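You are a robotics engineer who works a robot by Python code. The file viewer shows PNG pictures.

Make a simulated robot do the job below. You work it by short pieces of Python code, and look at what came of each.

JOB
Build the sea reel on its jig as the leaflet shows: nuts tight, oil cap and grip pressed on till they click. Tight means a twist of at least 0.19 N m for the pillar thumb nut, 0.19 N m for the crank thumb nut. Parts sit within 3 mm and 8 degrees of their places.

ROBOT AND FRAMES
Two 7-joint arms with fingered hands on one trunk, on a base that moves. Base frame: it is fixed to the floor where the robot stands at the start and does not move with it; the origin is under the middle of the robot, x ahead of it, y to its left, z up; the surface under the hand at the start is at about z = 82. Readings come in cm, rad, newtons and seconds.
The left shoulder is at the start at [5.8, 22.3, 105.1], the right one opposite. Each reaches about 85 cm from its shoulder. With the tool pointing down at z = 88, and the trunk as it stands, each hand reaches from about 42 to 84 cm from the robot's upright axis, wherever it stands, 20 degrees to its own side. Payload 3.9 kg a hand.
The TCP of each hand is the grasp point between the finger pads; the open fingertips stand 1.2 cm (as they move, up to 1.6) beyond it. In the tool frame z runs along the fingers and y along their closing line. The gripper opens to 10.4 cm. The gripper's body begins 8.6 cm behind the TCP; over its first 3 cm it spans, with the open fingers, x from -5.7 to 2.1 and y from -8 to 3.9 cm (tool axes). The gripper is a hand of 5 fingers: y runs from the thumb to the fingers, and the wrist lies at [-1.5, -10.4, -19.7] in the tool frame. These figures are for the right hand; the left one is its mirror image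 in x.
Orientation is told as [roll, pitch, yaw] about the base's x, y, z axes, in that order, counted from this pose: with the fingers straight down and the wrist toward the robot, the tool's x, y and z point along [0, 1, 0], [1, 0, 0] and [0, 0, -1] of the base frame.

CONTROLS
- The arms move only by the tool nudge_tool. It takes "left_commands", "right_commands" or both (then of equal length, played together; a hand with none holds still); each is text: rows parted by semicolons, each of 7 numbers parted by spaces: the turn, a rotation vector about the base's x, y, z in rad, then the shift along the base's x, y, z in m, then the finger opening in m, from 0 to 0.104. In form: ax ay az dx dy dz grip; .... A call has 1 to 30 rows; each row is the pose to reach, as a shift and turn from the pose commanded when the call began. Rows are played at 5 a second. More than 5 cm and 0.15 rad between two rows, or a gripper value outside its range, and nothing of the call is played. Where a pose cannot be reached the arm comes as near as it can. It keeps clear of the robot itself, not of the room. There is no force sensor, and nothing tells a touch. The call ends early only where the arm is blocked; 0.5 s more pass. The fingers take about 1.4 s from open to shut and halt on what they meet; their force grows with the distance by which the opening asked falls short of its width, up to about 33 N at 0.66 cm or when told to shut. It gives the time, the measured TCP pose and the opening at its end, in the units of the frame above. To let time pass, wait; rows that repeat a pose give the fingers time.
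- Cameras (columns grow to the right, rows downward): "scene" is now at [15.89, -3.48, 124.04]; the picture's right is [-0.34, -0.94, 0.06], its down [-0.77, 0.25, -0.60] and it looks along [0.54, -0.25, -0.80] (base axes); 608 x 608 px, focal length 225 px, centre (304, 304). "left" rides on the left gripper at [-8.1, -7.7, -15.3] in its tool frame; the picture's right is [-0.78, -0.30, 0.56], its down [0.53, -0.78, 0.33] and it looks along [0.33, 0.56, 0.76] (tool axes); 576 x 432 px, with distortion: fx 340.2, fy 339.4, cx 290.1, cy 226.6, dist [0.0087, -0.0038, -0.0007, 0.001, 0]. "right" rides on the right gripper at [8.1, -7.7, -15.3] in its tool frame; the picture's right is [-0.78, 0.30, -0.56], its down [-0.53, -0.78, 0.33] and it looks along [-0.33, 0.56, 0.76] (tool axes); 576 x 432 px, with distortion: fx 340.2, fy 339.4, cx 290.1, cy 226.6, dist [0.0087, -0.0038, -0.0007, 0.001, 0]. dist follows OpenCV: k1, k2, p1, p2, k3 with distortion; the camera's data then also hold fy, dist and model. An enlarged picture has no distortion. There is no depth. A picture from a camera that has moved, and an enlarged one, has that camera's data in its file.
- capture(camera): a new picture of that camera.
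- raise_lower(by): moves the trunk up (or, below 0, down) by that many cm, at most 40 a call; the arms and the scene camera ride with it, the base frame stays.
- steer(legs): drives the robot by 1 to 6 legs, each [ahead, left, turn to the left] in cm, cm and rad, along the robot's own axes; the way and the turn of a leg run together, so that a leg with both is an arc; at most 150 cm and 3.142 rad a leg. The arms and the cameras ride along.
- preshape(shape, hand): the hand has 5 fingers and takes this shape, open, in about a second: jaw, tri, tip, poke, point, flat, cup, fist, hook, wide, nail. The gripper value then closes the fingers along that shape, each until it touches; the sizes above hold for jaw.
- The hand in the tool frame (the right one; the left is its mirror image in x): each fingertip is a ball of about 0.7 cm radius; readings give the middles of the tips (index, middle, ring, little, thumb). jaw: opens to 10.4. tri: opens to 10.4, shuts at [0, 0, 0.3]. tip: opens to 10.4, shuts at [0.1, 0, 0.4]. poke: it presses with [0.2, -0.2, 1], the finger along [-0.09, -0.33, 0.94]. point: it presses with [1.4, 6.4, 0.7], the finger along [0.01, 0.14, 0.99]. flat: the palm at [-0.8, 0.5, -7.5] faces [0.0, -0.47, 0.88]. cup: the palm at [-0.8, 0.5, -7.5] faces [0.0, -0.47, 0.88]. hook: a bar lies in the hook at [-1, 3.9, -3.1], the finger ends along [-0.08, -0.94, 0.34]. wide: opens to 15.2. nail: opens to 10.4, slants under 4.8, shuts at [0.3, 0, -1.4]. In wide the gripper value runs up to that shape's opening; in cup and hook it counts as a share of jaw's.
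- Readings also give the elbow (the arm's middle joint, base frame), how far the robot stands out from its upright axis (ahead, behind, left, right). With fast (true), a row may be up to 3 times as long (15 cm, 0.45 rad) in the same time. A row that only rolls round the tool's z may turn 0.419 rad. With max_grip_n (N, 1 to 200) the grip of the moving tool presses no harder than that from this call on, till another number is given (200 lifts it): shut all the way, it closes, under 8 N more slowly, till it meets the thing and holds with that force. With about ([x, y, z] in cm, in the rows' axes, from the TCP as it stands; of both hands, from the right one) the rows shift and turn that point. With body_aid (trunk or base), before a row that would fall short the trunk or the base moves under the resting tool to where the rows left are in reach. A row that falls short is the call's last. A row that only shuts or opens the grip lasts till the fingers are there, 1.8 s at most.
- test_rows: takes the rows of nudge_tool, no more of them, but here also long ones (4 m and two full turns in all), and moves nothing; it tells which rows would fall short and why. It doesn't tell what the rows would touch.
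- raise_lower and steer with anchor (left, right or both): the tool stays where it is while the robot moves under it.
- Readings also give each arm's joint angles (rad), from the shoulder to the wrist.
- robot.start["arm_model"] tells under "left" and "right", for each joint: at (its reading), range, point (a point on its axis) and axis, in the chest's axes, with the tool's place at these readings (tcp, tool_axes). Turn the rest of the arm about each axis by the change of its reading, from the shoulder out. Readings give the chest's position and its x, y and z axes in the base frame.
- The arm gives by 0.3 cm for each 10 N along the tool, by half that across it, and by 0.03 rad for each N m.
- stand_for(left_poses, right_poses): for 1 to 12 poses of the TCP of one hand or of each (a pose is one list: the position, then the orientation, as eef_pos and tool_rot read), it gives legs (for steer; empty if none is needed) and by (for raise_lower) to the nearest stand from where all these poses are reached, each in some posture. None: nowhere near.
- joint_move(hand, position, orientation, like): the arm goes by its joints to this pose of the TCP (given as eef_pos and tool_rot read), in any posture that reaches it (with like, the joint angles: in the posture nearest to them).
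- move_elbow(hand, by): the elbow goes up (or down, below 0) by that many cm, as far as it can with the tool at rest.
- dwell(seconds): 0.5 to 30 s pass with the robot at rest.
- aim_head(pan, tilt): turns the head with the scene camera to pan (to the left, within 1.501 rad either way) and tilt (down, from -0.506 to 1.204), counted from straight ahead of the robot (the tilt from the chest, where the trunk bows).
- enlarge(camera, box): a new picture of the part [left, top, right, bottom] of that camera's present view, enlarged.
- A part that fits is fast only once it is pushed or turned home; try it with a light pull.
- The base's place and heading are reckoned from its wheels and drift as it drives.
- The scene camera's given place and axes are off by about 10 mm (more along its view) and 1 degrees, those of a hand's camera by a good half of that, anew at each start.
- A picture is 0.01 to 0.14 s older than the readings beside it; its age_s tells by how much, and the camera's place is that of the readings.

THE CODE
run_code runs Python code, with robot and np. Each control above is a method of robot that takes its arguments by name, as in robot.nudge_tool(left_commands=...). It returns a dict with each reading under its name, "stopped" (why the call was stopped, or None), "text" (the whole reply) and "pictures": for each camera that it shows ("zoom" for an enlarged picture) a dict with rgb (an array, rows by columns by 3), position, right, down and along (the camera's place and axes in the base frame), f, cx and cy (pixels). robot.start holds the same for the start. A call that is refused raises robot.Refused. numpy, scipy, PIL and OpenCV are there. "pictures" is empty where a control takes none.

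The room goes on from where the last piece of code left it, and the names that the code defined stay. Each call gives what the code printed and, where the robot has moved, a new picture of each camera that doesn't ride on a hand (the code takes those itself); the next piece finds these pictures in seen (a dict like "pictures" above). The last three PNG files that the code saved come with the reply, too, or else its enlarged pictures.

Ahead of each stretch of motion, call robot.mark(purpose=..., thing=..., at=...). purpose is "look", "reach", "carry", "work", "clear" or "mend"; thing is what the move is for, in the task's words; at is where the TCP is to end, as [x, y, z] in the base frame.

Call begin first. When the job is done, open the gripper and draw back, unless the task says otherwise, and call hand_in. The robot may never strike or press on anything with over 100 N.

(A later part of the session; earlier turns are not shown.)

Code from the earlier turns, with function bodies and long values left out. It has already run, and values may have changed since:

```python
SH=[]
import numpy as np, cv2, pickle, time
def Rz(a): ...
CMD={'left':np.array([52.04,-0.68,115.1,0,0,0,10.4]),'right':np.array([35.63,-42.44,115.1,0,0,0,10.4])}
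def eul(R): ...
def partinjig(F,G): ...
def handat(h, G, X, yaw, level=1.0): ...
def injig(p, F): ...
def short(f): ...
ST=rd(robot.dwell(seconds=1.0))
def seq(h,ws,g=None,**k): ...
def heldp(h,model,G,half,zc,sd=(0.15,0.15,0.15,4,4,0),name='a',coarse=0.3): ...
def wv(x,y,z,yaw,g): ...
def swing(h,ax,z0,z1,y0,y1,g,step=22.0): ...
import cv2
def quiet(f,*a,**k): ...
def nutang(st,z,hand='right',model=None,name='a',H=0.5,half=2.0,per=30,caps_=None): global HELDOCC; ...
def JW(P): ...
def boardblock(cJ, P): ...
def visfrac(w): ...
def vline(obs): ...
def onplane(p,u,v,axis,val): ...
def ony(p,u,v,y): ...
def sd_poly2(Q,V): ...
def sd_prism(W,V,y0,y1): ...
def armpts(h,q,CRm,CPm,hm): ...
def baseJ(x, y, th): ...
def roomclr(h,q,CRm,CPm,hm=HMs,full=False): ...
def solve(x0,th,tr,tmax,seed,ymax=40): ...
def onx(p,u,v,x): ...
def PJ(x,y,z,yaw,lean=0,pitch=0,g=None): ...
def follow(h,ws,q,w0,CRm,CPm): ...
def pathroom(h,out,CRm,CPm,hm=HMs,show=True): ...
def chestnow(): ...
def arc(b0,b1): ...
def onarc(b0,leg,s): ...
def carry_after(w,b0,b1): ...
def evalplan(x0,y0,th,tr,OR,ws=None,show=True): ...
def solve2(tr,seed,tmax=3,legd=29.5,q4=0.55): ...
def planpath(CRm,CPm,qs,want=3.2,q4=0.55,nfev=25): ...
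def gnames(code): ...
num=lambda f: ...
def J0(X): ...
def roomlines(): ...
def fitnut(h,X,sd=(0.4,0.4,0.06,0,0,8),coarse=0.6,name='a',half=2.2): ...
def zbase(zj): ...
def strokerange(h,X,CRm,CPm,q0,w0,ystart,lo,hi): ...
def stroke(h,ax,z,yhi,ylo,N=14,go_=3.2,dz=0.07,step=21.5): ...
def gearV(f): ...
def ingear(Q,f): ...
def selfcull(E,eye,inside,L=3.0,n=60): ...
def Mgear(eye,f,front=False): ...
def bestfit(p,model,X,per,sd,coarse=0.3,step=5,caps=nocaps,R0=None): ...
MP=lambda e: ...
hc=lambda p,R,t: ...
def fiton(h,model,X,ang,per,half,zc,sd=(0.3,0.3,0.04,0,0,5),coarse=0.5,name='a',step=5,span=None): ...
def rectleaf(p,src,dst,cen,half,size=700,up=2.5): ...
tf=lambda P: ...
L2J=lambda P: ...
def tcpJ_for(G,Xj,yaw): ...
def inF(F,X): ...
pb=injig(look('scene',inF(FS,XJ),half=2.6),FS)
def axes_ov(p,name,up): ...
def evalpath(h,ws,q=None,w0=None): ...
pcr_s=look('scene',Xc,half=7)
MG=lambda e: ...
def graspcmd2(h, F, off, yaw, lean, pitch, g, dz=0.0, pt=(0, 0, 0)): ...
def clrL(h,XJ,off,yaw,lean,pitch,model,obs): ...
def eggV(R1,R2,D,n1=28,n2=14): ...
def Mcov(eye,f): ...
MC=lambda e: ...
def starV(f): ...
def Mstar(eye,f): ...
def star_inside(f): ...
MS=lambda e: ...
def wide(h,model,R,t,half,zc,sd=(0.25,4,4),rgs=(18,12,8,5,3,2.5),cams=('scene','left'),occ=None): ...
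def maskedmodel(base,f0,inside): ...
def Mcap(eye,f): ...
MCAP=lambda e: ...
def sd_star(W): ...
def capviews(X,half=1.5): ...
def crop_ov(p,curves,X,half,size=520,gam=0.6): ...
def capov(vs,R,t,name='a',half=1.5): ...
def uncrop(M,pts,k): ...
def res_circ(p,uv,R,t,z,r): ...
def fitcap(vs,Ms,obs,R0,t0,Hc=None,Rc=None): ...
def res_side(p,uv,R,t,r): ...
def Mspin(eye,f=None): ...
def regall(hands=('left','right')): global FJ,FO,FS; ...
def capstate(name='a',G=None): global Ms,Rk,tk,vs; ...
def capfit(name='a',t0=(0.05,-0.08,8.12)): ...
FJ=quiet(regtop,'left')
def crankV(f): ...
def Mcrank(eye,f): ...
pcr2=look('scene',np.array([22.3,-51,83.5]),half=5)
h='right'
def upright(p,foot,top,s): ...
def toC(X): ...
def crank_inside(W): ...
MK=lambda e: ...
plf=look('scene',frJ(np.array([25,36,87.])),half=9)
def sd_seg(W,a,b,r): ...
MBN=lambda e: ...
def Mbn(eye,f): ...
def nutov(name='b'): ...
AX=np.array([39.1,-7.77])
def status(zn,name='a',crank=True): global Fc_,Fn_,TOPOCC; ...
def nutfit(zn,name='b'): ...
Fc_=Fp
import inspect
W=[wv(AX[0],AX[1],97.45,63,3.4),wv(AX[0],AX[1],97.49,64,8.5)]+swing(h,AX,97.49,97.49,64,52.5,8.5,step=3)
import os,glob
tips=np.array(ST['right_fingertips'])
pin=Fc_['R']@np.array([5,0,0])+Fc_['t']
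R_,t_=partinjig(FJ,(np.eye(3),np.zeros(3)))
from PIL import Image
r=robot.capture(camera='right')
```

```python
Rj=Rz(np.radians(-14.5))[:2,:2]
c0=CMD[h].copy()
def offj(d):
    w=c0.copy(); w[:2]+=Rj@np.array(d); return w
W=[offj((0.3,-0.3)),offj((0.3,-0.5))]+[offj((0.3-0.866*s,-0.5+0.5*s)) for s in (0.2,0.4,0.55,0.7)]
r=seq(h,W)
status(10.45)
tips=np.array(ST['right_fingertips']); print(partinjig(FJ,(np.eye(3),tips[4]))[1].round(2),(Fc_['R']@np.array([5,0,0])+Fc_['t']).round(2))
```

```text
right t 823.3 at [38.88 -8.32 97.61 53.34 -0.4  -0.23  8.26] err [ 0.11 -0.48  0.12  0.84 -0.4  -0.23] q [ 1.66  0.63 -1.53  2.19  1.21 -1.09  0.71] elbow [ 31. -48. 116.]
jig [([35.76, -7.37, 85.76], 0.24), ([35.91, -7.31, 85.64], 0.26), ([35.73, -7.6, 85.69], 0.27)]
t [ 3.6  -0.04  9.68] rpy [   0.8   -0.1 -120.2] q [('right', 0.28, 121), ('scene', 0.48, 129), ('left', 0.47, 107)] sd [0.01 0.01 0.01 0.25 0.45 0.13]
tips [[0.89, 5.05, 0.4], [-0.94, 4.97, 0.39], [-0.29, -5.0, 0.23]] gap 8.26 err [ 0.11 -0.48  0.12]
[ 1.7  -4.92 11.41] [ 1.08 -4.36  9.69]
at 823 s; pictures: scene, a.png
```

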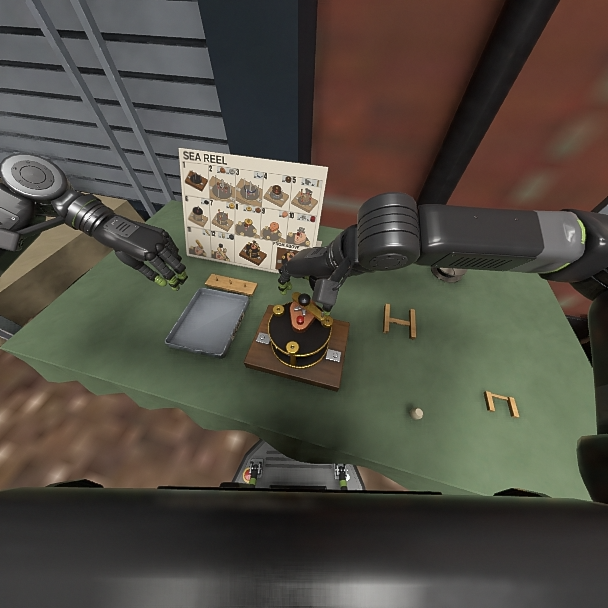

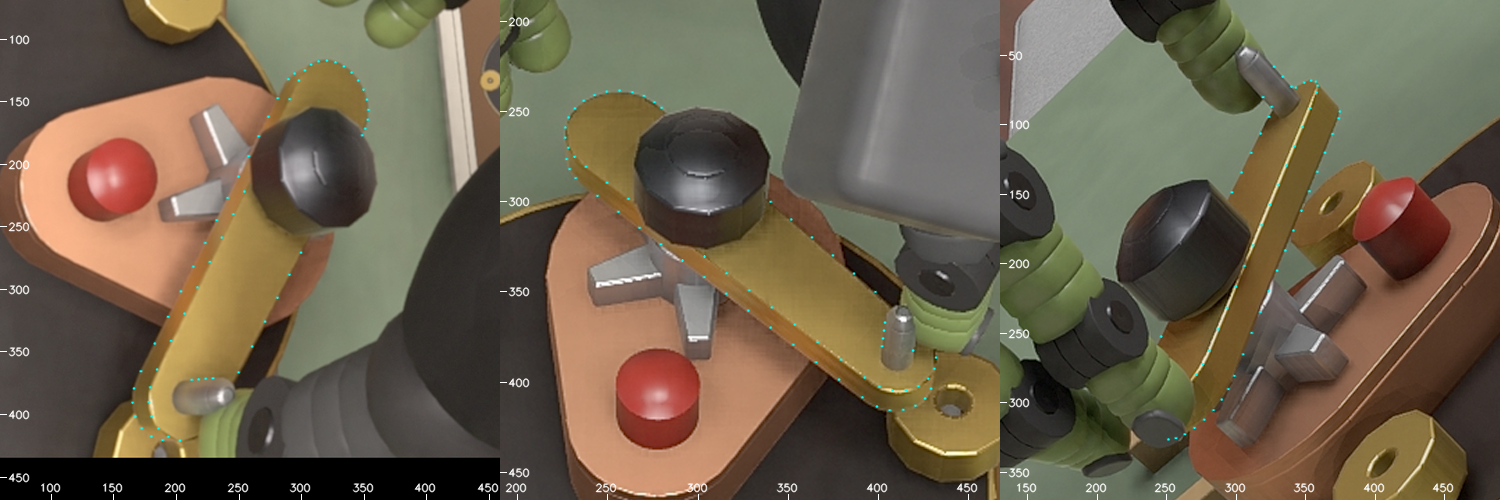

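```python
robot.mark(purpose='mend',thing='crank thumb nut (slacken it to set the crank direction)',at=[AX[0],AX[1],97.42])
z=97.42
W=[wv(AX[0],AX[1]-0.2,97.49,60,8.5),wv(AX[0],AX[1],z,60,3.2)]+[wv(AX[0],AX[1],z,60,0)]*3+swing(h,AX,z,z+0.02,60,125,0,step=13)
r=seq(h,W,max_grip_n=28)
status(10.45)
Fn_=nutfit(10.46)
```

```text
right t 827.5 at [ 38.89  -8.23  97.36 125.88   0.    -0.34   1.28] err [-0.21 -0.46 -0.08  0.88  0.   -0.34] q [ 1.55  0.46 -1.4   1.69  2.07 -1.36 -1.02] elbow [ 33. -43. 113.]
jig [([35.76, -7.41, 85.78], 0.47), ([35.91, -7.34, 85.72], 0.26), ([35.84, -7.55, 85.73], 0.26)]
t [ 3.61 -0.03  9.68] rpy [  -0.2    0.3 -119.3] q [('right', 0.27, 99), ('scene', 0.5, 88), ('left', 0.37, 116)] sd [0.01 0.01 0.01 0.27 0.44 0.15]
tips [[0.91, 1.11, 0.25], [-1.21, 1.46, 0.36], [0.16, -1.81, 0.31]] gap 1.28 err [-0.21 -0.46 -0.08]
t [ 3.56  0.02 10.46] rpy [0.5 0.  4.4] q [('right', 0.29, 41), ('scene', 0.36, 40), ('left', 0.31, 24)] sd [0.01 0.01 0.01 0.38 0.49 1.05]
nut [ 3.56  0.02 10.46] ang [(np.float64(4.4), np.float64(0.32)), (np.float64(6.7), np.float64(0.34)), (np.float64(9.3), np.float64(0.42)), (np.float64(25.4), np.float64(0.45))] [('right', 0.29, 41), ('scene', 0.36, 40), ('left', 0.31, 24)]
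at 827 s; pictures: scene, a.png, b.png
```

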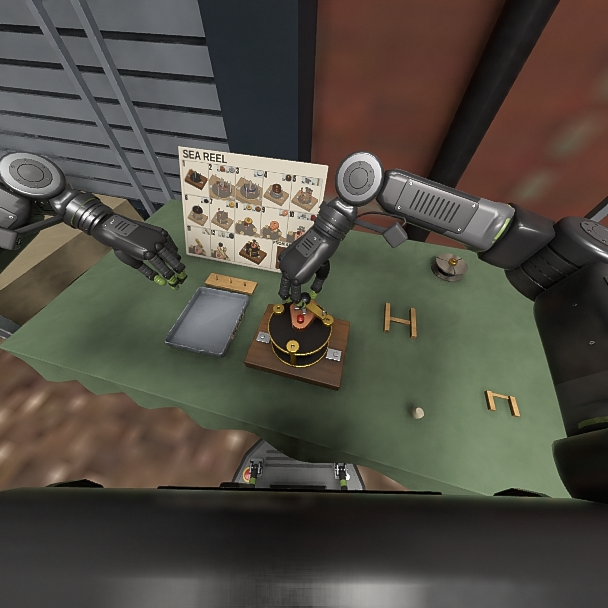

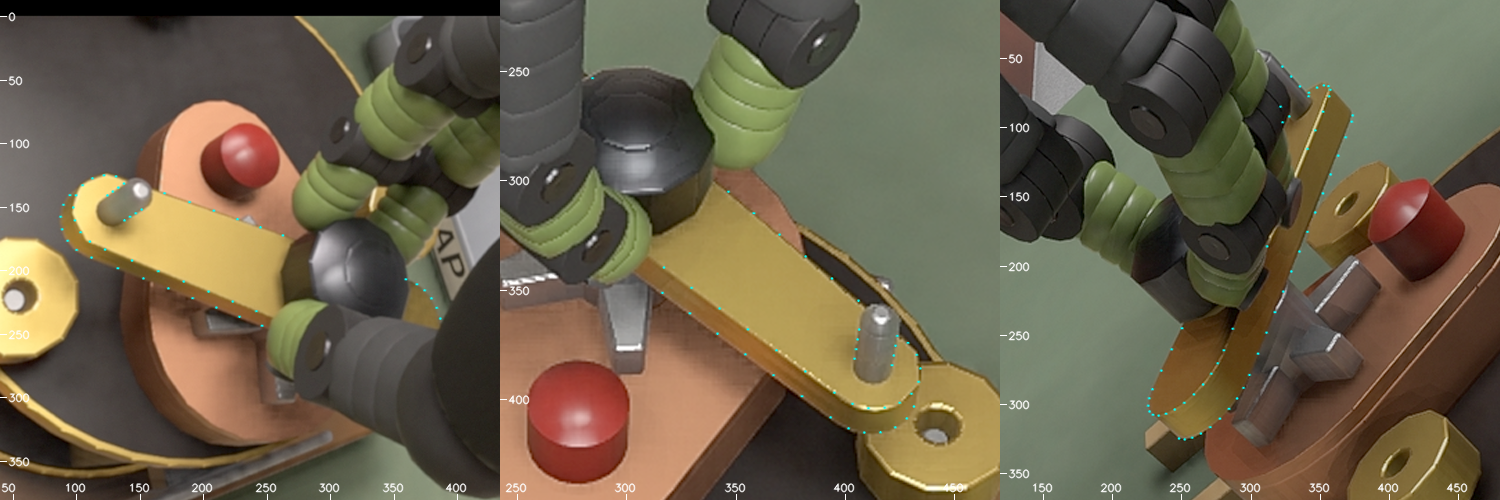

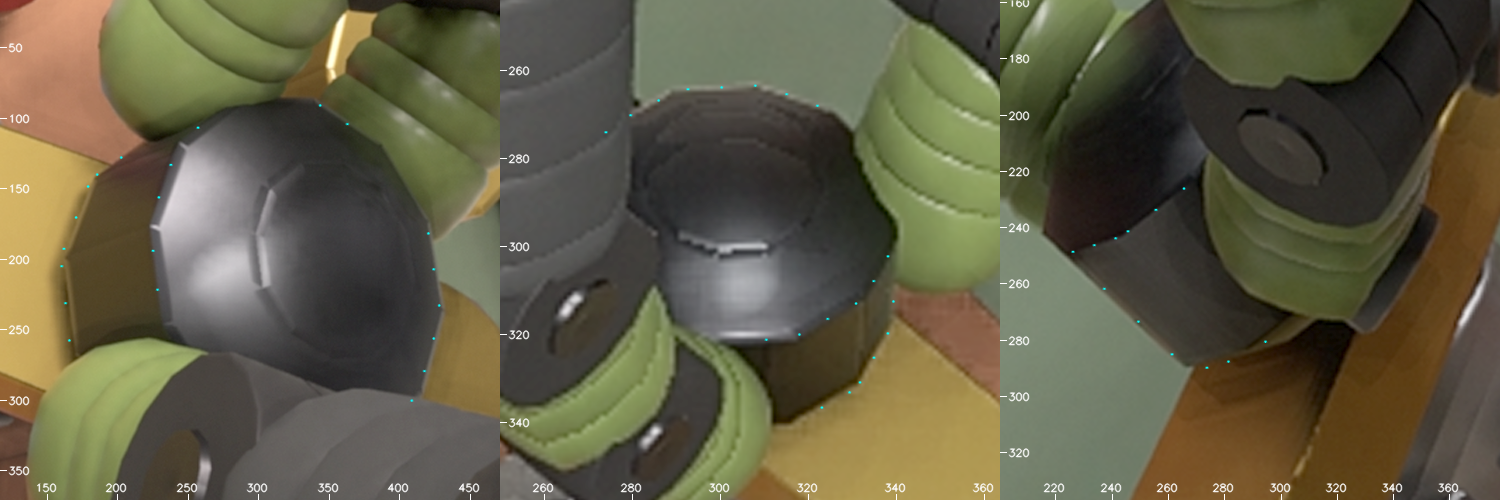

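```python
robot.mark(purpose='mend',thing='crank (turn it to its direction)',at=[AX[0]-0.06,AX[1]-0.24,97.49])
A2=AX+Rj@np.array([0,-0.25])
W=[wv(AX[0],AX[1],97.45,125,3.2)]
for y_,g_ in ((106,4.5),(87,6.5),(69,8.5)): W.append(wv(A2[0],A2[1],97.49,y_,g_))
W+=swing(h,A2,97.49,97.49,69,60,8.5,step=5)+swing(h,A2,97.49,97.49,60,51,8.5,step=2.3)
r=seq(h,W,max_grip_n=14)
Fc_['R']=Rz(np.radians(-2.5))@Fc_['R']
status(10.48)
tips=np.array(ST['right_fingertips']); print(partinjig(FJ,(np.eye(3),tips[4]))[1].round(2),(Fc_['R']@np.array([5,0,0])+Fc_['t']).round(2))
Fn_=nutfit(10.46)
```

```text
Traceback (most recent call last):
  File "code469", line 6, in <module>
    r=seq(h,W,max_grip_n=14)
  File "code150", line 7, in seq
    r=play(h,W,**k); stat(h); return r
Refused: row 2 steps farther than a row can; nothing moved
at 827 s; pictures: scene
```

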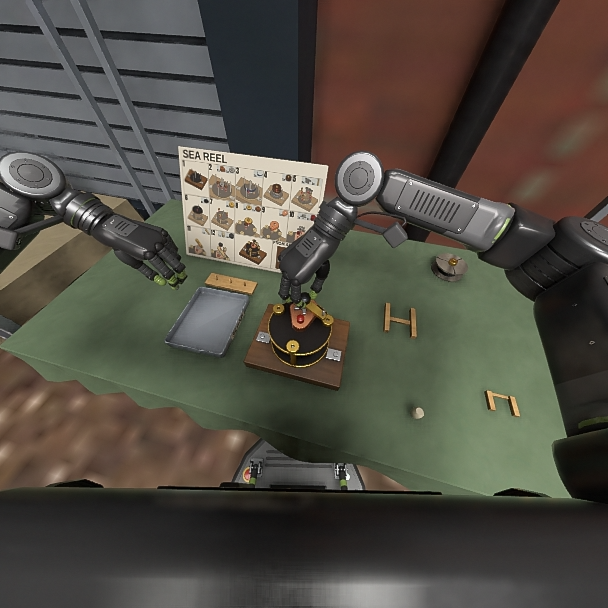

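```python
W=[wv(AX[0],AX[1],97.45,125,3.2)]
for y_,g_ in ((106,4.5),(87,6.5),(69,8.5)): W.append(wv(AX[0],AX[1],97.47,y_,g_))
W+=swing(h,A2,97.49,97.49,69,60,8.5,step=5)+swing(h,A2,97.49,97.49,60,51,8.5,step=2.3)
r=seq(h,W,max_grip_n=14)
Fc_['R']=Rz(np.radians(-2.5))@Fc_['R']
status(10.48)
tips=np.array(ST['right_fingertips']); print(partinjig(FJ,(np.eye(3),tips[4]))[1].round(2),(Fc_['R']@np.array([5,0,0])+Fc_['t']).round(2))
Fn_=nutfit(10.46)
```

```text
right t 830.8 at [39.07 -8.46 97.53 51.91 -0.17  0.11  8.45] err [ 0.03 -0.45  0.04  0.91 -0.17  0.11] q [ 1.71  0.63 -1.57  2.19  1.23 -1.07  0.74] elbow [ 31. -48. 117.]
jig [([35.77, -7.36, 85.73], 0.26), ([35.91, -7.29, 85.63], 0.27), ([35.75, -7.52, 85.54], 0.26)]
t [ 3.59 -0.03  9.69] rpy [   0.8   -0.  -120.4] q [('right', 0.45, 127), ('scene', 0.48, 132), ('left', 0.43, 118)] sd [0.01 0.01 0.01 0.25 0.43 0.12]
tips [[0.89, 4.88, 0.42], [-0.96, 4.86, 0.42], [-0.23, -5.05, 0.28]] gap 8.45 err [ 0.03 -0.45  0.04]
[ 1.79 -4.95 11.47] [ 1.06 -4.34  9.69]
t [ 3.56  0.03 10.49] rpy [-0.1 -0.4 12.6] q [('right', 0.58, 94), ('scene', 0.46, 102), ('left', 0.61, 71)] sd [0.01 0.01 0.01 0.32 0.27 0.79]
nut [ 3.56  0.03 10.49] ang [(np.float64(0.6), np.float64(0.6)), (np.float64(6.5), np.float64(0.61)), (np.float64(12.6), np.float64(0.55)), (np.float64(25.0), np.float64(0.57))] [('right', 0.58, 94), ('scene', 0.46, 102), ('left', 0.61, 71)]
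at 831 s; pictures: scene, a.png, b.png
```

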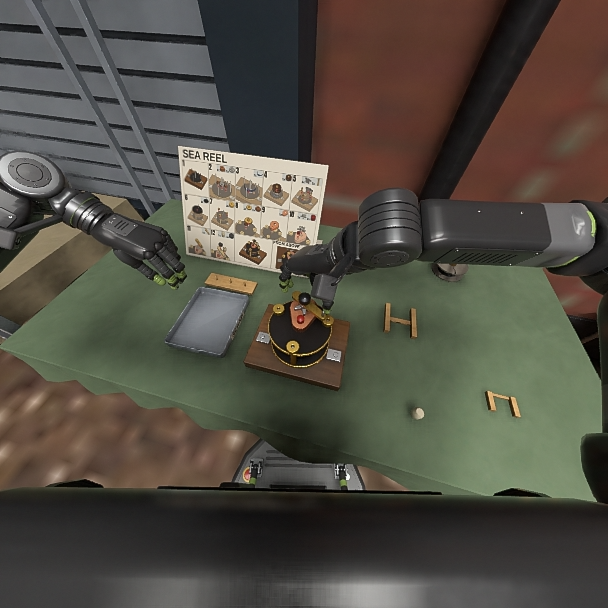

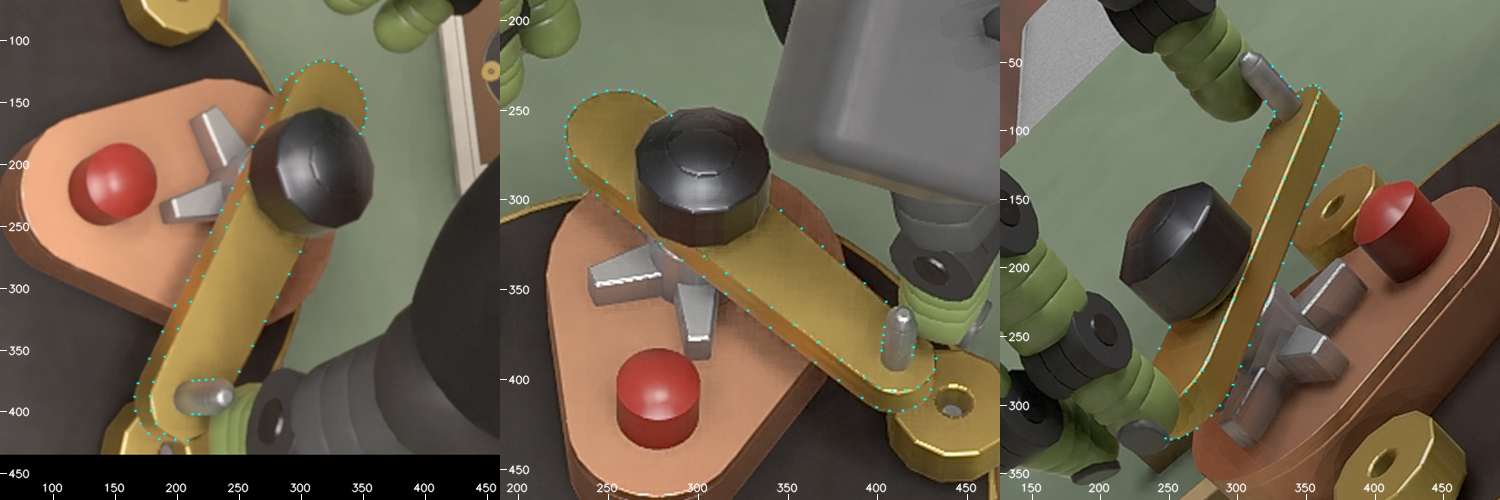

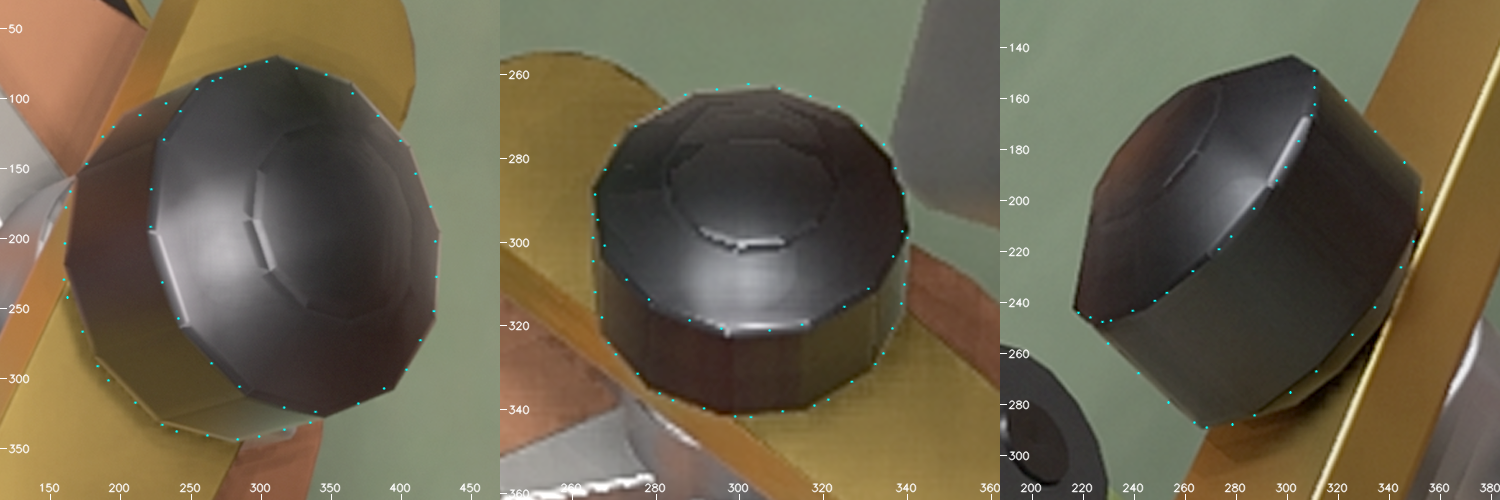

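```python
r=seq(h,swing(h,A2,97.49,97.49,51,49,8.5,step=1))
Fc_['R']=Rz(np.radians(-2.5))@Fc_['R']
status(10.48)
tips=np.array(ST['right_fingertips']); print(partinjig(FJ,(np.eye(3),tips[4]))[1].round(2),(Fc_['R']@np.array([5,0,0])+Fc_['t']).round(2))
```

```text
right t 831.7 at [39.13 -8.4  97.51 49.68 -0.17  0.11  8.56] err [ 0.09 -0.39  0.02  0.68 -0.17  0.11] q [ 1.71  0.62 -1.57  2.19  1.2  -1.09  0.8 ] elbow [ 31. -48. 117.]
jig [([35.71, -7.34, 85.74], 0.28), ([35.91, -7.29, 85.67], 0.27), ([35.74, -7.54, 85.53], 0.28)]
t [ 3.56 -0.03  9.69] rpy [   0.7   -0.1 -126.6] q [('right', 0.3, 128), ('scene', 0.48, 136), ('left', 0.29, 118)] sd [0.01 0.01 0.01 0.26 0.4  0.12]
tips [[0.89, 4.88, 0.42], [-0.96, 4.86, 0.42], [0.12, -5.07, 0.3]] gap 8.56 err [ 0.09 -0.39  0.02]
[ 1.34 -4.68 11.43] [ 0.58 -4.05  9.7 ]
at 832 s; pictures: scene, a.png
```

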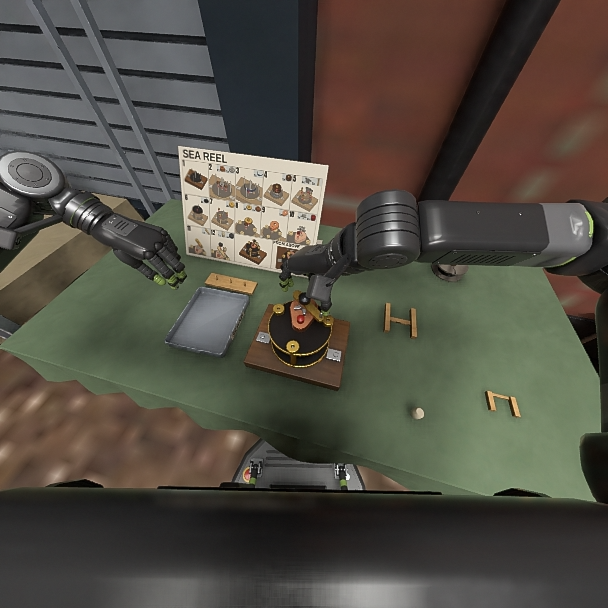

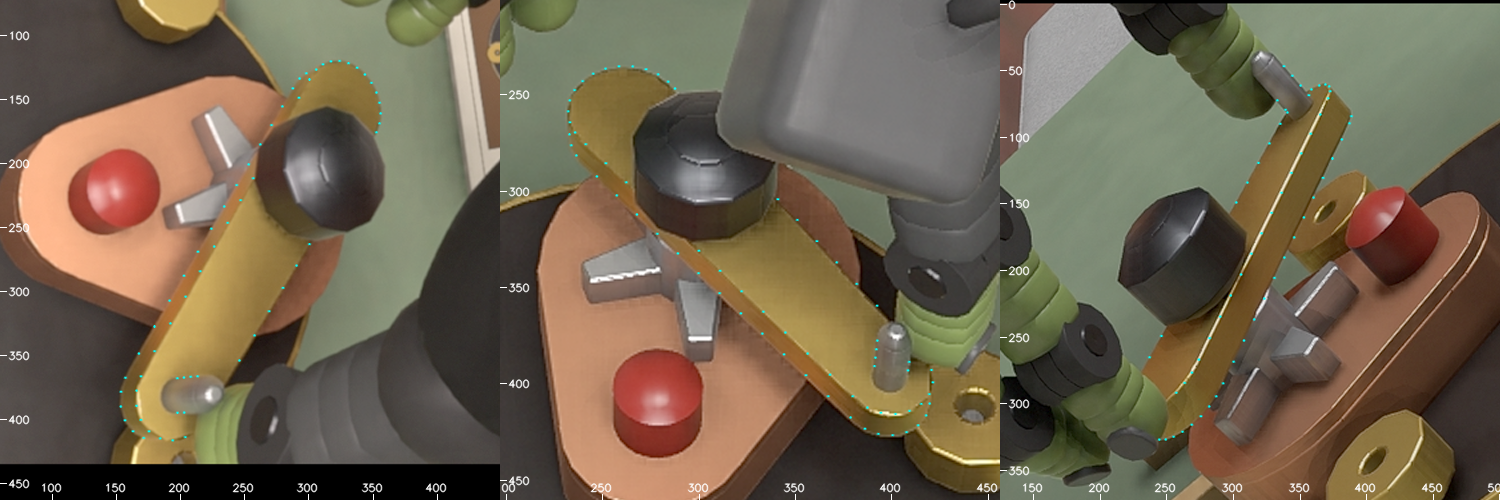

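```python
L=[]
for k,v in list(globals().items()):
    if isinstance(v,dict) and 'rgb' in v and 'along' in v:
        pos=np.array(v['position']); al=np.array(v['along'])
        L.append((k,v['rgb'].shape[:2],round(v['f']),pos.round(0).tolist(),al.round(2).tolist()))
for l in L: print(l)
print(len(SH))
```

```text
('p', (435, 576), 2042, [37.0, 32.0, 109.0], [0.17, -0.76, -0.63])
('S0', (608, 608), 225, [16.0, -3.0, 124.0], [0.54, -0.25, -0.8])
('L0', (432, 576), 340, [44.0, -9.0, 130.0], [0.56, 0.33, -0.76])
('S1', (608, 608), 225, [16.0, 3.0, 124.0], [0.53, 0.24, -0.82])
('pa', (435, 576), 1569, [38.0, 3.0, 109.0], [0.06, -0.66, -0.75])
('pb', (608, 608), 1347, [15.0, -8.0, 128.0], [0.6, -0.1, -0.8])
('S2', (608, 608), 225, [13.0, -8.0, 124.0], [0.28, -0.57, -0.78])
('pc', (435, 576), 2043, [37.0, 32.0, 109.0], [0.17, -0.76, -0.63])
('pd', (435, 576), 1262, [29.0, -48.0, 97.0], [0.0, 0.69, -0.72])
('pe', (435, 576), 1153, [28.0, -35.0, 130.0], [0.55, -0.33, -0.76])
('p2', (435, 576), 1577, [31.0, 3.0, 109.0], [0.61, -0.2, -0.77])
('p3', (435, 576), 2043, [57.0, -36.0, 106.0], [0.58, 0.47, -0.67])
('p1', (432, 576), 340, [36.0, -49.0, 111.0], [0.27, -0.59, -0.76])
('pg', (608, 608), 1339, [15.0, -9.0, 128.0], [0.6, -0.1, -0.8])
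('p0', (608, 608), 225, [15.0, -7.0, 127.0], [0.54, -0.0, -0.84])
('ps', (435, 576), 1554, [56.0, -57.0, 102.0], [0.35, -0.55, -0.76])
('S0_', (608, 608), 225, [16.0, -3.0, 124.0], [0.54, -0.25, -0.8])
('L0_', (432, 576), 340, [44.0, -9.0, 130.0], [0.56, 0.33, -0.76])
('S1_', (608, 608), 225, [16.0, 3.0, 124.0], [0.53, 0.24, -0.82])
('p2_', (435, 576), 2045, [42.0, 36.0, 123.0], [0.55, -0.18, -0.81])
('pcap', (435, 576), 2052, [42.0, 36.0, 123.0], [0.55, -0.18, -0.81])
('pbn', (435, 576), 2057, [42.0, 36.0, 123.0], [0.55, -0.18, -0.81])
('prat', (435, 576), 2045, [42.0, 36.0, 123.0], [0.55, -0.18, -0.81])
('ppil', (435, 576), 1779, [42.0, 36.0, 123.0], [0.55, -0.18, -0.81])
('ppin', (435, 576), 2040, [52.0, -26.0, 109.0], [0.53, 0.36, -0.76])
('pv', (435, 576), 963, [40.0, -11.0, 112.0], [-0.54, 0.3, -0.79])
('pt', (608, 608), 1347, [12.0, -6.0, 128.0], [0.61, 0.14, -0.78])
('p19', (608, 608), 225, [13.0, -8.0, 124.0], [0.28, -0.57, -0.78])
('pp', (608, 608), 225, [13.0, -8.0, 124.0], [0.28, -0.57, -0.78])
('z2', (608, 608), 1138, [9.0, -16.0, 126.0], [0.44, -0.14, -0.89])
('pstar', (435, 576), 2040, [57.0, -49.0, 115.0], [0.32, -0.57, -0.76])
('pl', (432, 576), 340, [86.0, 22.0, 100.0], [0.17, -0.58, -0.8])
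('pn', (608, 608), 1347, [12.0, -6.0, 128.0], [0.61, 0.14, -0.78])
('ref', (435, 576), 2042, [37.0, 33.0, 109.0], [0.18, -0.76, -0.62])
('prev', (435, 576), 2042, [38.0, 34.0, 109.0], [0.18, -0.76, -0.62])
('p_first', (435, 576), 2042, [38.0, 33.0, 109.0], [0.18, -0.76, -0.63])
('pprev', (435, 576), 2043, [38.0, 33.0, 109.0], [0.18, -0.76, -0.63])
('pr', (435, 576), 1564, [31.0, 6.0, 109.0], [0.59, -0.26, -0.76])
('p_open', (435, 576), 2043, [38.0, 33.0, 109.0], [0.18, -0.76, -0.63])
('p12', (432, 576), 340, [28.0, -34.0, 130.0], [0.55, -0.33, -0.76])
('pw', (432, 576), 340, [57.0, -36.0, 106.0], [0.58, 0.47, -0.67])
('new', (435, 576), 2043, [38.0, 33.0, 109.0], [0.18, -0.76, -0.62])
('pz', (608, 608), 621, [12.0, -6.0, 128.0], [0.61, 0.14, -0.78])
('pq', (608, 608), 854, [22.0, 22.0, 130.0], [0.7, -0.27, -0.66])
('p_', (608, 608), 1347, [15.0, -9.0, 128.0], [0.6, -0.1, -0.8])
('ps2', (608, 608), 225, [8.0, 1.0, 130.0], [0.33, 0.71, -0.63])
('pp1', (435, 576), 2042, [41.0, -15.0, 118.0], [0.62, -0.2, -0.76])
('pp2', (608, 608), 1347, [15.0, -9.0, 128.0], [0.6, -0.1, -0.8])
('pg_s', (608, 608), 1347, [12.0, -7.0, 134.0], [0.59, -0.0, -0.81])
('pcr_s', (608, 608), 1347, [10.0, -16.0, 129.0], [0.25, -0.69, -0.68])
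('pst_r', (435, 576), 2042, [36.0, -49.0, 111.0], [0.27, -0.59, -0.76])
('pst_s', (608, 608), 1347, [10.0, -16.0, 129.0], [0.25, -0.69, -0.68])
('pcv_s', (608, 608), 1347, [10.0, -16.0, 129.0], [0.25, -0.69, -0.68])
('pgr_s', (608, 608), 1347, [10.0, -16.0, 129.0], [0.25, -0.69, -0.68])
('pg_r', (435, 576), 1541, [19.0, -58.0, 105.0], [0.16, -0.63, -0.76])
('pcv_r', (435, 576), 973, [57.0, -31.0, 104.0], [0.64, -0.12, -0.76])
('pcap_s', (608, 608), 1347, [15.0, -7.0, 127.0], [0.54, -0.0, -0.84])
('plf', (608, 608), 1347, [12.0, -7.0, 134.0], [0.59, -0.0, -0.81])
('pc_l', (435, 576), 2043, [38.0, 43.0, 102.0], [0.01, -0.65, -0.76])
('pcr2', (608, 608), 1347, [15.0, -8.0, 127.0], [0.54, 0.0, -0.84])
('pk_r', (435, 576), 869, [29.0, -60.0, 104.0], [-0.47, 0.45, -0.76])
('pk_s', (608, 608), 1347, [11.0, -7.0, 134.0], [0.59, -0.0, -0.8])
('pn_s', (608, 608), 1347, [12.0, -7.0, 134.0], [0.59, -0.0, -0.81])
('pn_r', (435, 576), 2040, [49.0, -12.0, 102.0], [0.12, 0.64, -0.76])
('pn_l', (435, 576), 2042, [37.0, 32.0, 111.0], [0.17, -0.76, -0.63])
2163
at 832 s; pictures: none, as the robot has not moved
```

```python
Image.fromarray(np.hstack([plf['rgb'],pcr2['rgb']])).save('a.png')
Image.fromarray(np.hstack([pcr_s['rgb'],pb['rgb']])).save('b.png')
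print(type(SH[0]), SH[0].keys() if isinstance(SH[0],dict) else len(SH[0]))
```

```text
<class 'dict'> dict_keys(['position', 'right', 'down', 'along', 'f', 'cx', 'cy', 'age_s', 'rgb', 'cam', 'tag', 'box', 'st', 'id'])
at 832 s; pictures: a.png, b.png
```

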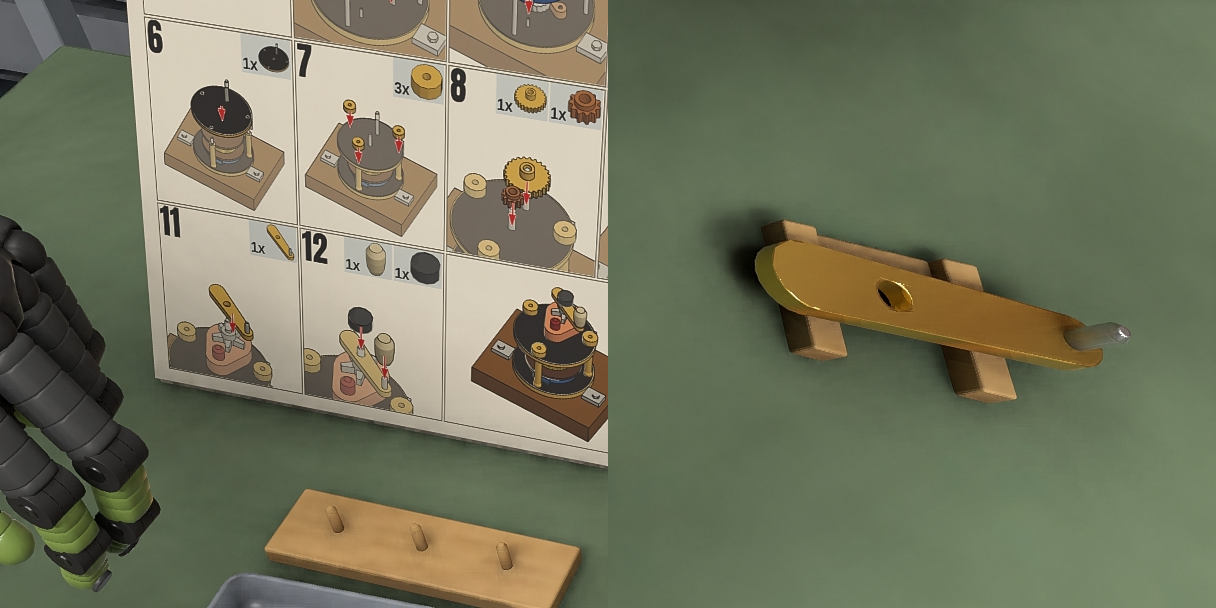

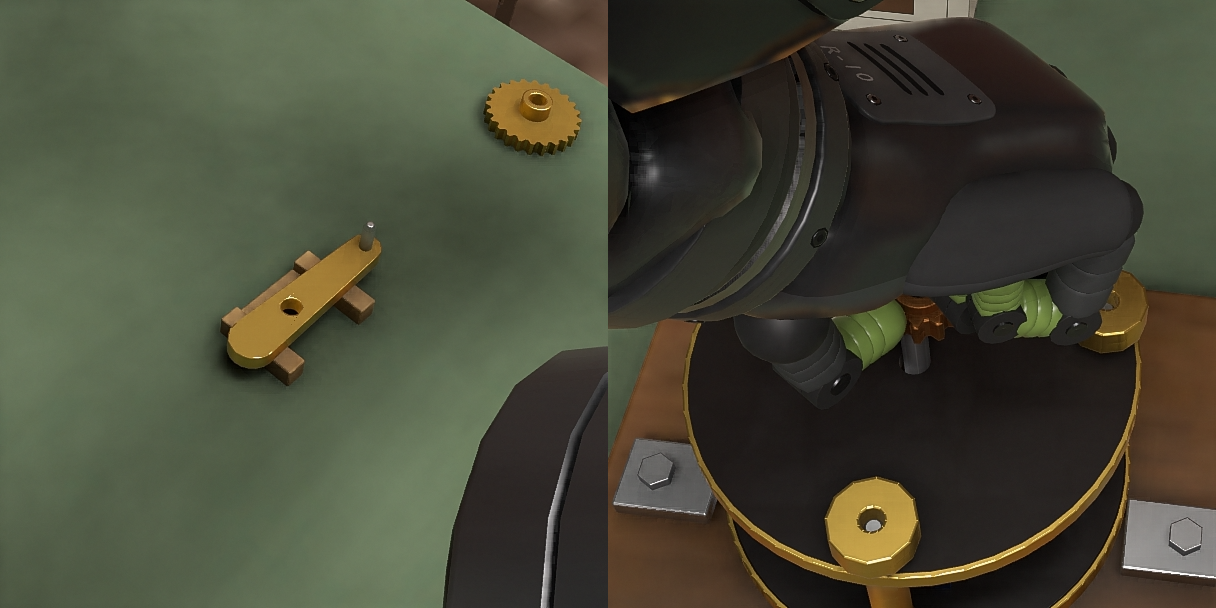

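```python
import collections
# place of the FROM ABOVE panel: on the ray of scene px (293,258), about x=56
S=seen['scene'] if 'scene' in seen else None
def rayof(p,u,v):
    d=np.array(p['right'])*(u-p['cx'])/p['f']+np.array(p['down'])*(v-p['cy'])/p['f']+np.array(p['along']); return np.array(p['position']),d/np.linalg.norm(d)
b=robot.capture(camera='scene')['pictures']['scene']
o_,d_=rayof(b,294,259); Xp=o_+d_*(86-o_[2])/d_[2]; print(Xp)
cand=[]
for i,p_i in enumerate(SH):
    if p_i['f']<600: continue
    v=Xp-np.array(p_i['position']); zc_=v@np.array(p_i['along'])
    if zc_<=0: continue
    u_=p_i['cx']+p_i['f']*(v@np.array(p_i['right']))/zc_; v_=p_i['cy']+p_i['f']*(v@np.array(p_i['down']))/zc_
    H_,W_=p_i['rgb'].shape[:2]
    if 60<u_<W_-60 and 60<v_<H_-60: cand.append((i,p_i['cam'],round(p_i['f']/zc_,1),int(u_),int(v_)))
print(cand)
```

```text
[64.375 -4.368 86.   ]
[(39, 'left', np.float64(36.7), 478, 203), (45, 'left', np.float64(44.3), 311, 139), (95, 'right', np.float64(11.5), 515, 164), (378, 'scene', np.float64(20.9), 251, 67), (380, 'scene', np.float64(20.9), 255, 62), (498, 'scene', np.float64(20.6), 444, 107), (507, 'scene', np.float64(20.6), 451, 73), (582, 'scene', np.float64(20.7), 124, 401), (612, 'scene', np.float64(17.9), 432, 66), (624, 'scene', np.float64(17.9), 434, 64), (859, 'right', np.float64(24.3), 513, 168), (921, 'right', np.float64(24.3), 509, 170), (1194, 'scene', np.float64(21.9), 208, 100), (1206, 'scene', np.float64(21.9), 221, 79), (1274, 'scene', np.float64(22.0), 211, 87), (1326, 'scene', np.float64(22.1), 315, 404), (1329, 'scene', np.float64(21.9), 362, 452), (1346, 'scene', np.float64(21.8), 223, 96), (1349, 'scene', np.float64(21.8), 222, 93), (1361, 'scene', np.float64(21.8), 220, 80), (1546, 'scene', np.float64(19.3), 235,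 91), (1558, 'scene', np.float64(19.3), 237, 79), (1570, 'scene', np.float64(19.3), 239, 63), (1596, 'scene', np.float64(19.3), 389, 125), (1604, 'scene', np.float64(19.2), 389, 122), (1618, 'scene', np.float64(19.3), 237, 88), (1632, 'scene', np.float64(19.3), 237, 84), (1644, 'scene', np.float64(19.3), 240, 78), (1657, 'scene', np.float64(19.3), 236, 80), (1661, 'scene', np.float64(19.3), 239, 66), (1672, 'scene', np.float64(19.3), 237, 77), (1676, 'scene', np.float64(19.3), 239, 66), (1687, 'scene', np.float64(19.3), 238, 74), (1700, 'scene', np.float64(19.3), 237, 72), (1712, 'scene', np.float64(19.3), 238, 71), (1727, 'scene', np.float64(19.2), 236, 69), (1730, 'scene', np.float64(19.2), 236, 69), (1733, 'scene', np.float64(19.2), 236, 69), (1736, 'scene', np.float64(19.2), 236, 69), (1751, 'scene', np.float64(19.3), 237, 69), (1754, 'scene', np.float64(19.3), 237, 69), (1757, 'scene', np.float64(19.3), 237, 69), (1760, 'scene', np.float64(19.3), 237, 69), (1775, 'scene', np.float64(19.3), 237, 65), (1778, 'scene', np.float64(19.3), 237, 65), (1781, 'scene', np.float64(19.3), 237, 65), (1784, 'scene', np.float64(19.3), 237, 65), (1799, 'scene', np.float64(19.3), 234, 67), (1802, 'scene', np.float64(19.3), 234, 67), (1805, 'scene', np.float64(19.3), 234, 67), (1808, 'scene', np.float64(19.3), 234, 67), (1823, 'scene', np.float64(19.3), 234, 67), (1826, 'scene', np.float64(19.3), 234, 67), (1829, 'scene', np.float64(19.3), 234, 67), (1832, 'scene', np.float64(19.3), 234, 67), (1852, 'scene', np.float64(19.2), 237, 66), (1855, 'scene', np.float64(19.2), 237, 66), (1858, 'scene', np.float64(19.2), 237, 66), (1861, 'scene', np.float64(19.2), 237, 66), (1876, 'scene', np.float64(19.3), 239, 64), (1879, 'scene', np.float64(19.3), 239, 64), (1882, 'scene', np.float64(19.3),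 239, 64), (1885, 'scene', np.float64(19.3), 239, 64), (1900, 'scene', np.float64(19.2), 238, 66), (1903, 'scene', np.float64(19.2), 238, 66), (1906, 'scene', np.float64(19.2), 238, 66), (1909, 'scene', np.float64(19.2), 238, 66), (1924, 'scene', np.float64(19.2), 238, 64), (1927, 'scene', np.float64(19.2), 238, 64), (1930, 'scene', np.float64(19.2), 238, 64), (1933, 'scene', np.float64(19.2), 238, 64), (1948, 'scene', np.float64(19.2), 238, 65), (1951, 'scene', np.float64(19.2), 238, 65), (1954, 'scene', np.float64(19.2), 238, 65), (1957, 'scene', np.float64(19.2), 238, 65), (1984, 'scene', np.float64(19.2), 238, 65), (1987, 'scene', np.float64(19.2), 238, 65), (1990, 'scene', np.float64(19.2), 238, 65), (1993, 'scene', np.float64(19.2), 238, 65), (2005, 'scene', np.float64(19.2), 237, 61), (2008, 'scene', np.float64(19.2), 237, 76), (2011, 'scene', np.float64(19.2), 237, 76), (2014, 'scene', np.float64(19.2), 237, 76), (2017, 'scene', np.float64(19.2), 237, 76), (2032, 'scene', np.float64(19.3), 238, 63), (2035, 'scene', np.float64(19.3), 238, 63), (2038, 'scene', np.float64(19.3), 238, 63), (2041, 'scene', np.float64(19.3), 238, 63), (2056, 'scene', np.float64(19.2), 238, 64), (2059, 'scene', np.float64(19.2), 238, 64), (2062, 'scene', np.float64(19.2), 238, 64), (2065, 'scene', np.float64(19.2), 238, 64), (2076, 'right', np.float64(16.2), 502, 121), (2080, 'scene', np.float64(19.2), 238, 63), (2083, 'scene', np.float64(19.2), 238, 63), (2086, 'scene', np.float64(19.2), 238, 63), (2089, 'scene', np.float64(19.2), 238, 63), (2100, 'right', np.float64(16.3), 499, 129), (2116, 'scene', np.float64(19.2), 237, 66), (2119, 'scene', np.float64(19.2), 237, 66), (2122, 'scene', np.float64(19.2), 237, 66), (2125, 'scene', np.float64(19.2), 237, 66), (2136, 'right', np.float64(16.3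), 500, 121), (2140, 'scene', np.float64(19.3), 238, 63), (2143, 'scene', np.float64(19.3), 238, 63), (2146, 'scene', np.float64(19.3), 238, 63), (2149, 'scene', np.float64(19.3), 238, 63), (2160, 'right', np.float64(16.2), 494, 107)]
at 832 s; pictures: none, as the robot has not moved
```

```python
def sq(a,n=608):
    im=np.zeros((n,n,3),np.uint8); im[:a.shape[0],:a.shape[1]]=a[:n,:n]; return im
Image.fromarray(np.hstack([sq(SH[i]['rgb']) for i in (45,582)])).save('a.png')
Image.fromarray(np.hstack([sq(SH[i]['rgb']) for i in (1326,1329)])).save('b.png')
```

```text
at 832 s; pictures: a.png, b.png
```

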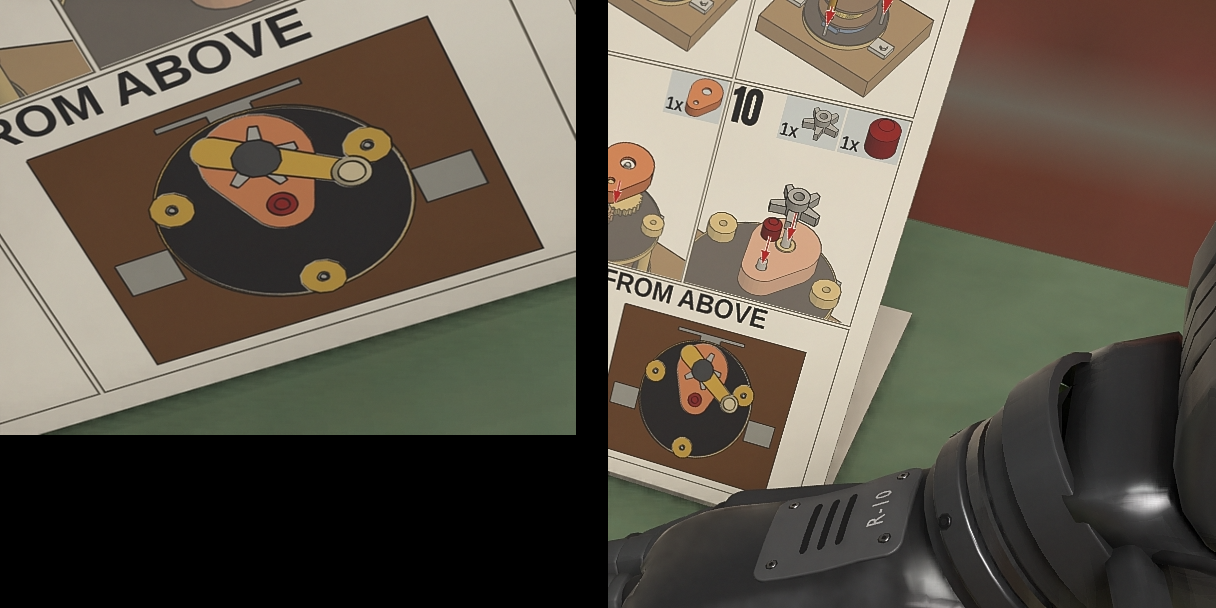

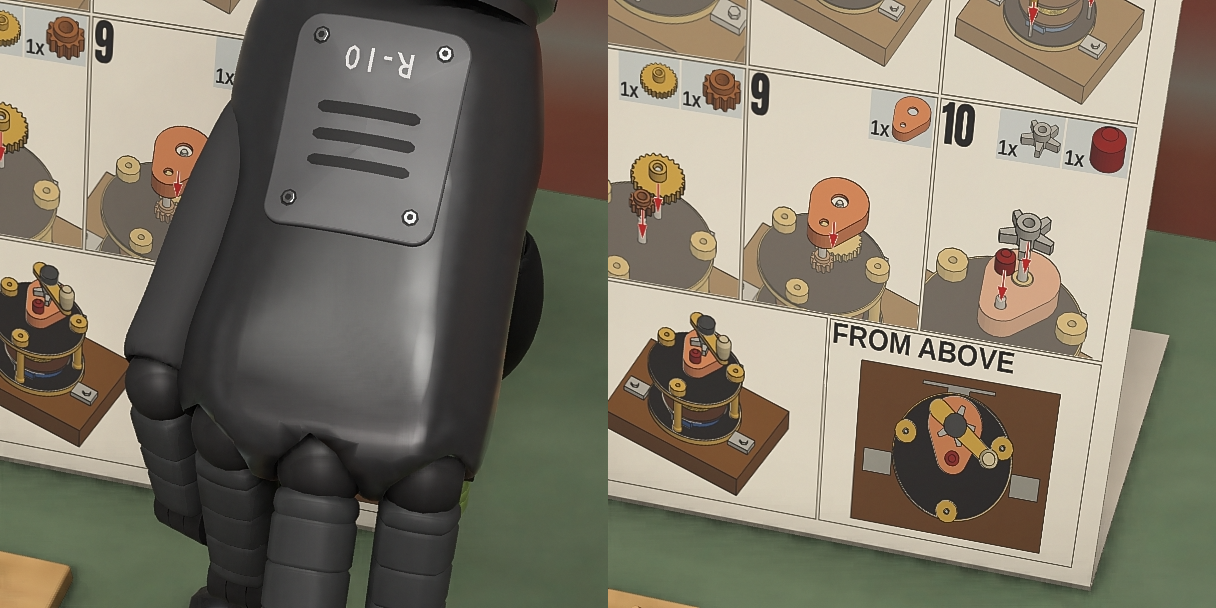

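```python
im=SH[45]['rgb']
cor=np.array([(27,158),(421,17),(543,247),(158,363)],np.float32)
Hm=cv2.getPerspectiveTransform(cor,np.array([(0,0),(1200,0),(1200,900),(0,900)],np.float32))
R_=cv2.warpPerspective(im,Hm,(1200,900),flags=cv2.INTER_CUBIC); R_=(255*np.clip(R_/200.,0,1)**0.8).astype(np.uint8)
Image.fromarray(R_).save('a.png')
pts=np.array([(256,159),(352,171),(282,204),(367,145),(172,211),(323,276)],np.float32)
print(cv2.perspectiveTransform(pts[None],Hm)[0].round(1))
```

```text
[[601.2 274.8]
 [827.4 425.1]
 [600.2 459.5]
 [901.4 353.9]
 [300.2 356.6]
 [597.1 762.6]]
at 832 s; pictures: a.png
```

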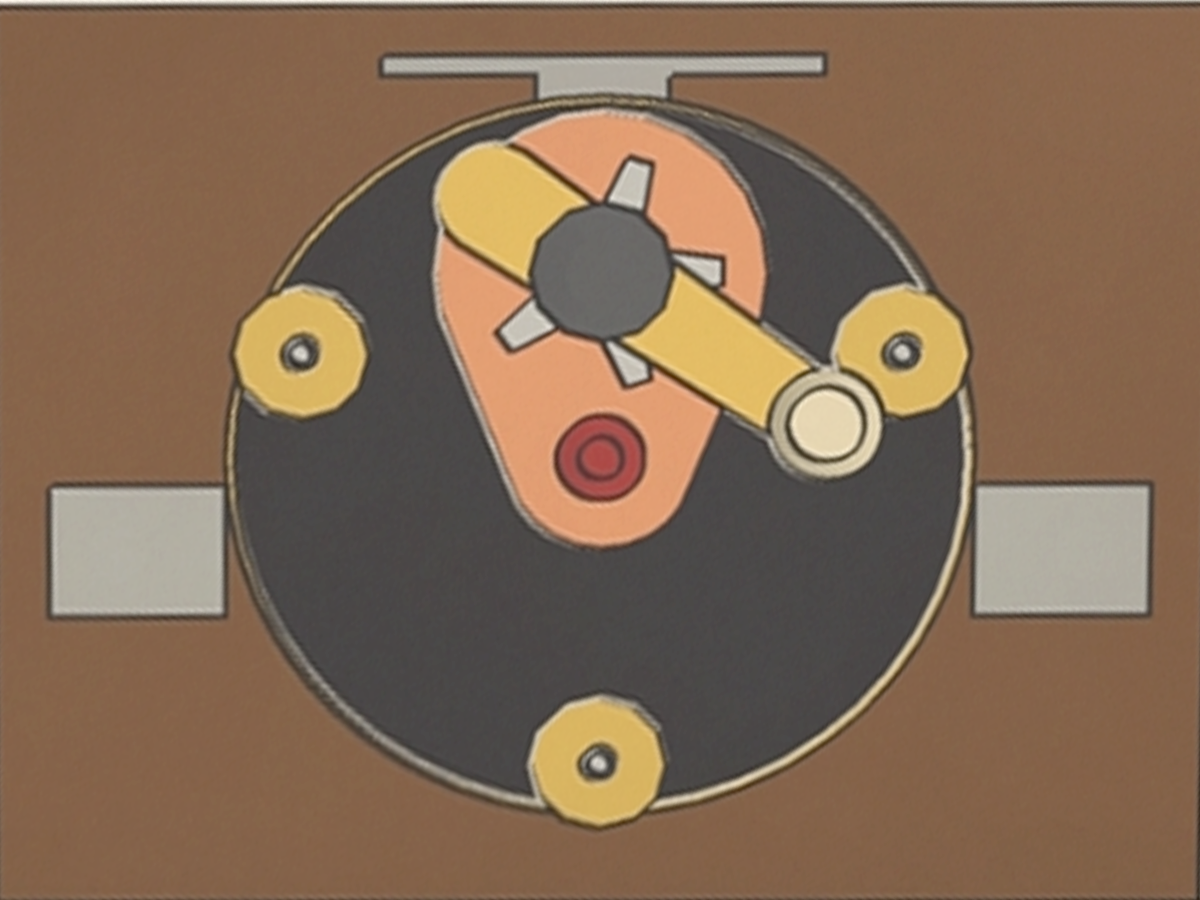

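```python
robot.mark(purpose='work',thing='crank thumb nut',at=[AX[0],AX[1],97.42])
z=97.42
W=[wv(A2[0],A2[1],97.49,55,8.0),wv(AX[0],AX[1],97.46,62,5.5)]+swing(h,AX,97.46,z,62,146,3.2,step=21.5)+[wv(AX[0],AX[1],z,146,0)]*3+swing(h,AX,z+0.02,z,146,60,0,step=12.5)
r=seq(h,W,max_grip_n=30)
status(10.45)
Fn_=nutfit(10.46)
```

```text
right t 836.2 at [39.42 -8.25 97.42 60.73 -0.34 -0.4   1.16] err [ 0.32 -0.48  0.    0.73 -0.34 -0.4 ] q [ 1.72  0.64 -1.6   2.14  1.34 -0.97  0.52] elbow [ 30. -48. 117.]
jig [([36.04, -7.42, 85.7], 0.25), ([35.97, -7.33, 85.62], 0.27), ([35.77, -7.55, 85.55], 0.28)]
t [ 3.56 -0.05  9.67] rpy [  -0.5   -0.1 -128. ] q [('right', 0.48, 91), ('scene', 0.25, 95), ('left', 0.48, 141)] sd [0.01 0.01 0.01 0.27 0.38 0.2 ]
tips [[0.65, 1.51, 0.36], [-1.07, 0.97, 0.2], [-0.73, -1.6, 0.25]] gap 1.16 err [ 0.32 -0.48  0.  ]
t [ 3.57  0.01 10.49] rpy [-0.9 -0.3  9. ] q [('right', 0.54, 45), ('scene', 0.33, 47), ('left', 0.43, 28)] sd [0.01 0.01 0.01 0.54 0.37 1.12]
nut [ 3.57  0.01 10.49] ang [(np.float64(4.7), np.float64(0.47)), (np.float64(9.0), np.float64(0.43)), (np.float64(12.4), np.float64(0.46)), (np.float64(21.9), np.float64(0.51))] [('right', 0.54, 45), ('scene', 0.33, 47), ('left', 0.43, 28)]
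at 836 s; pictures: scene, a.png, b.png
```

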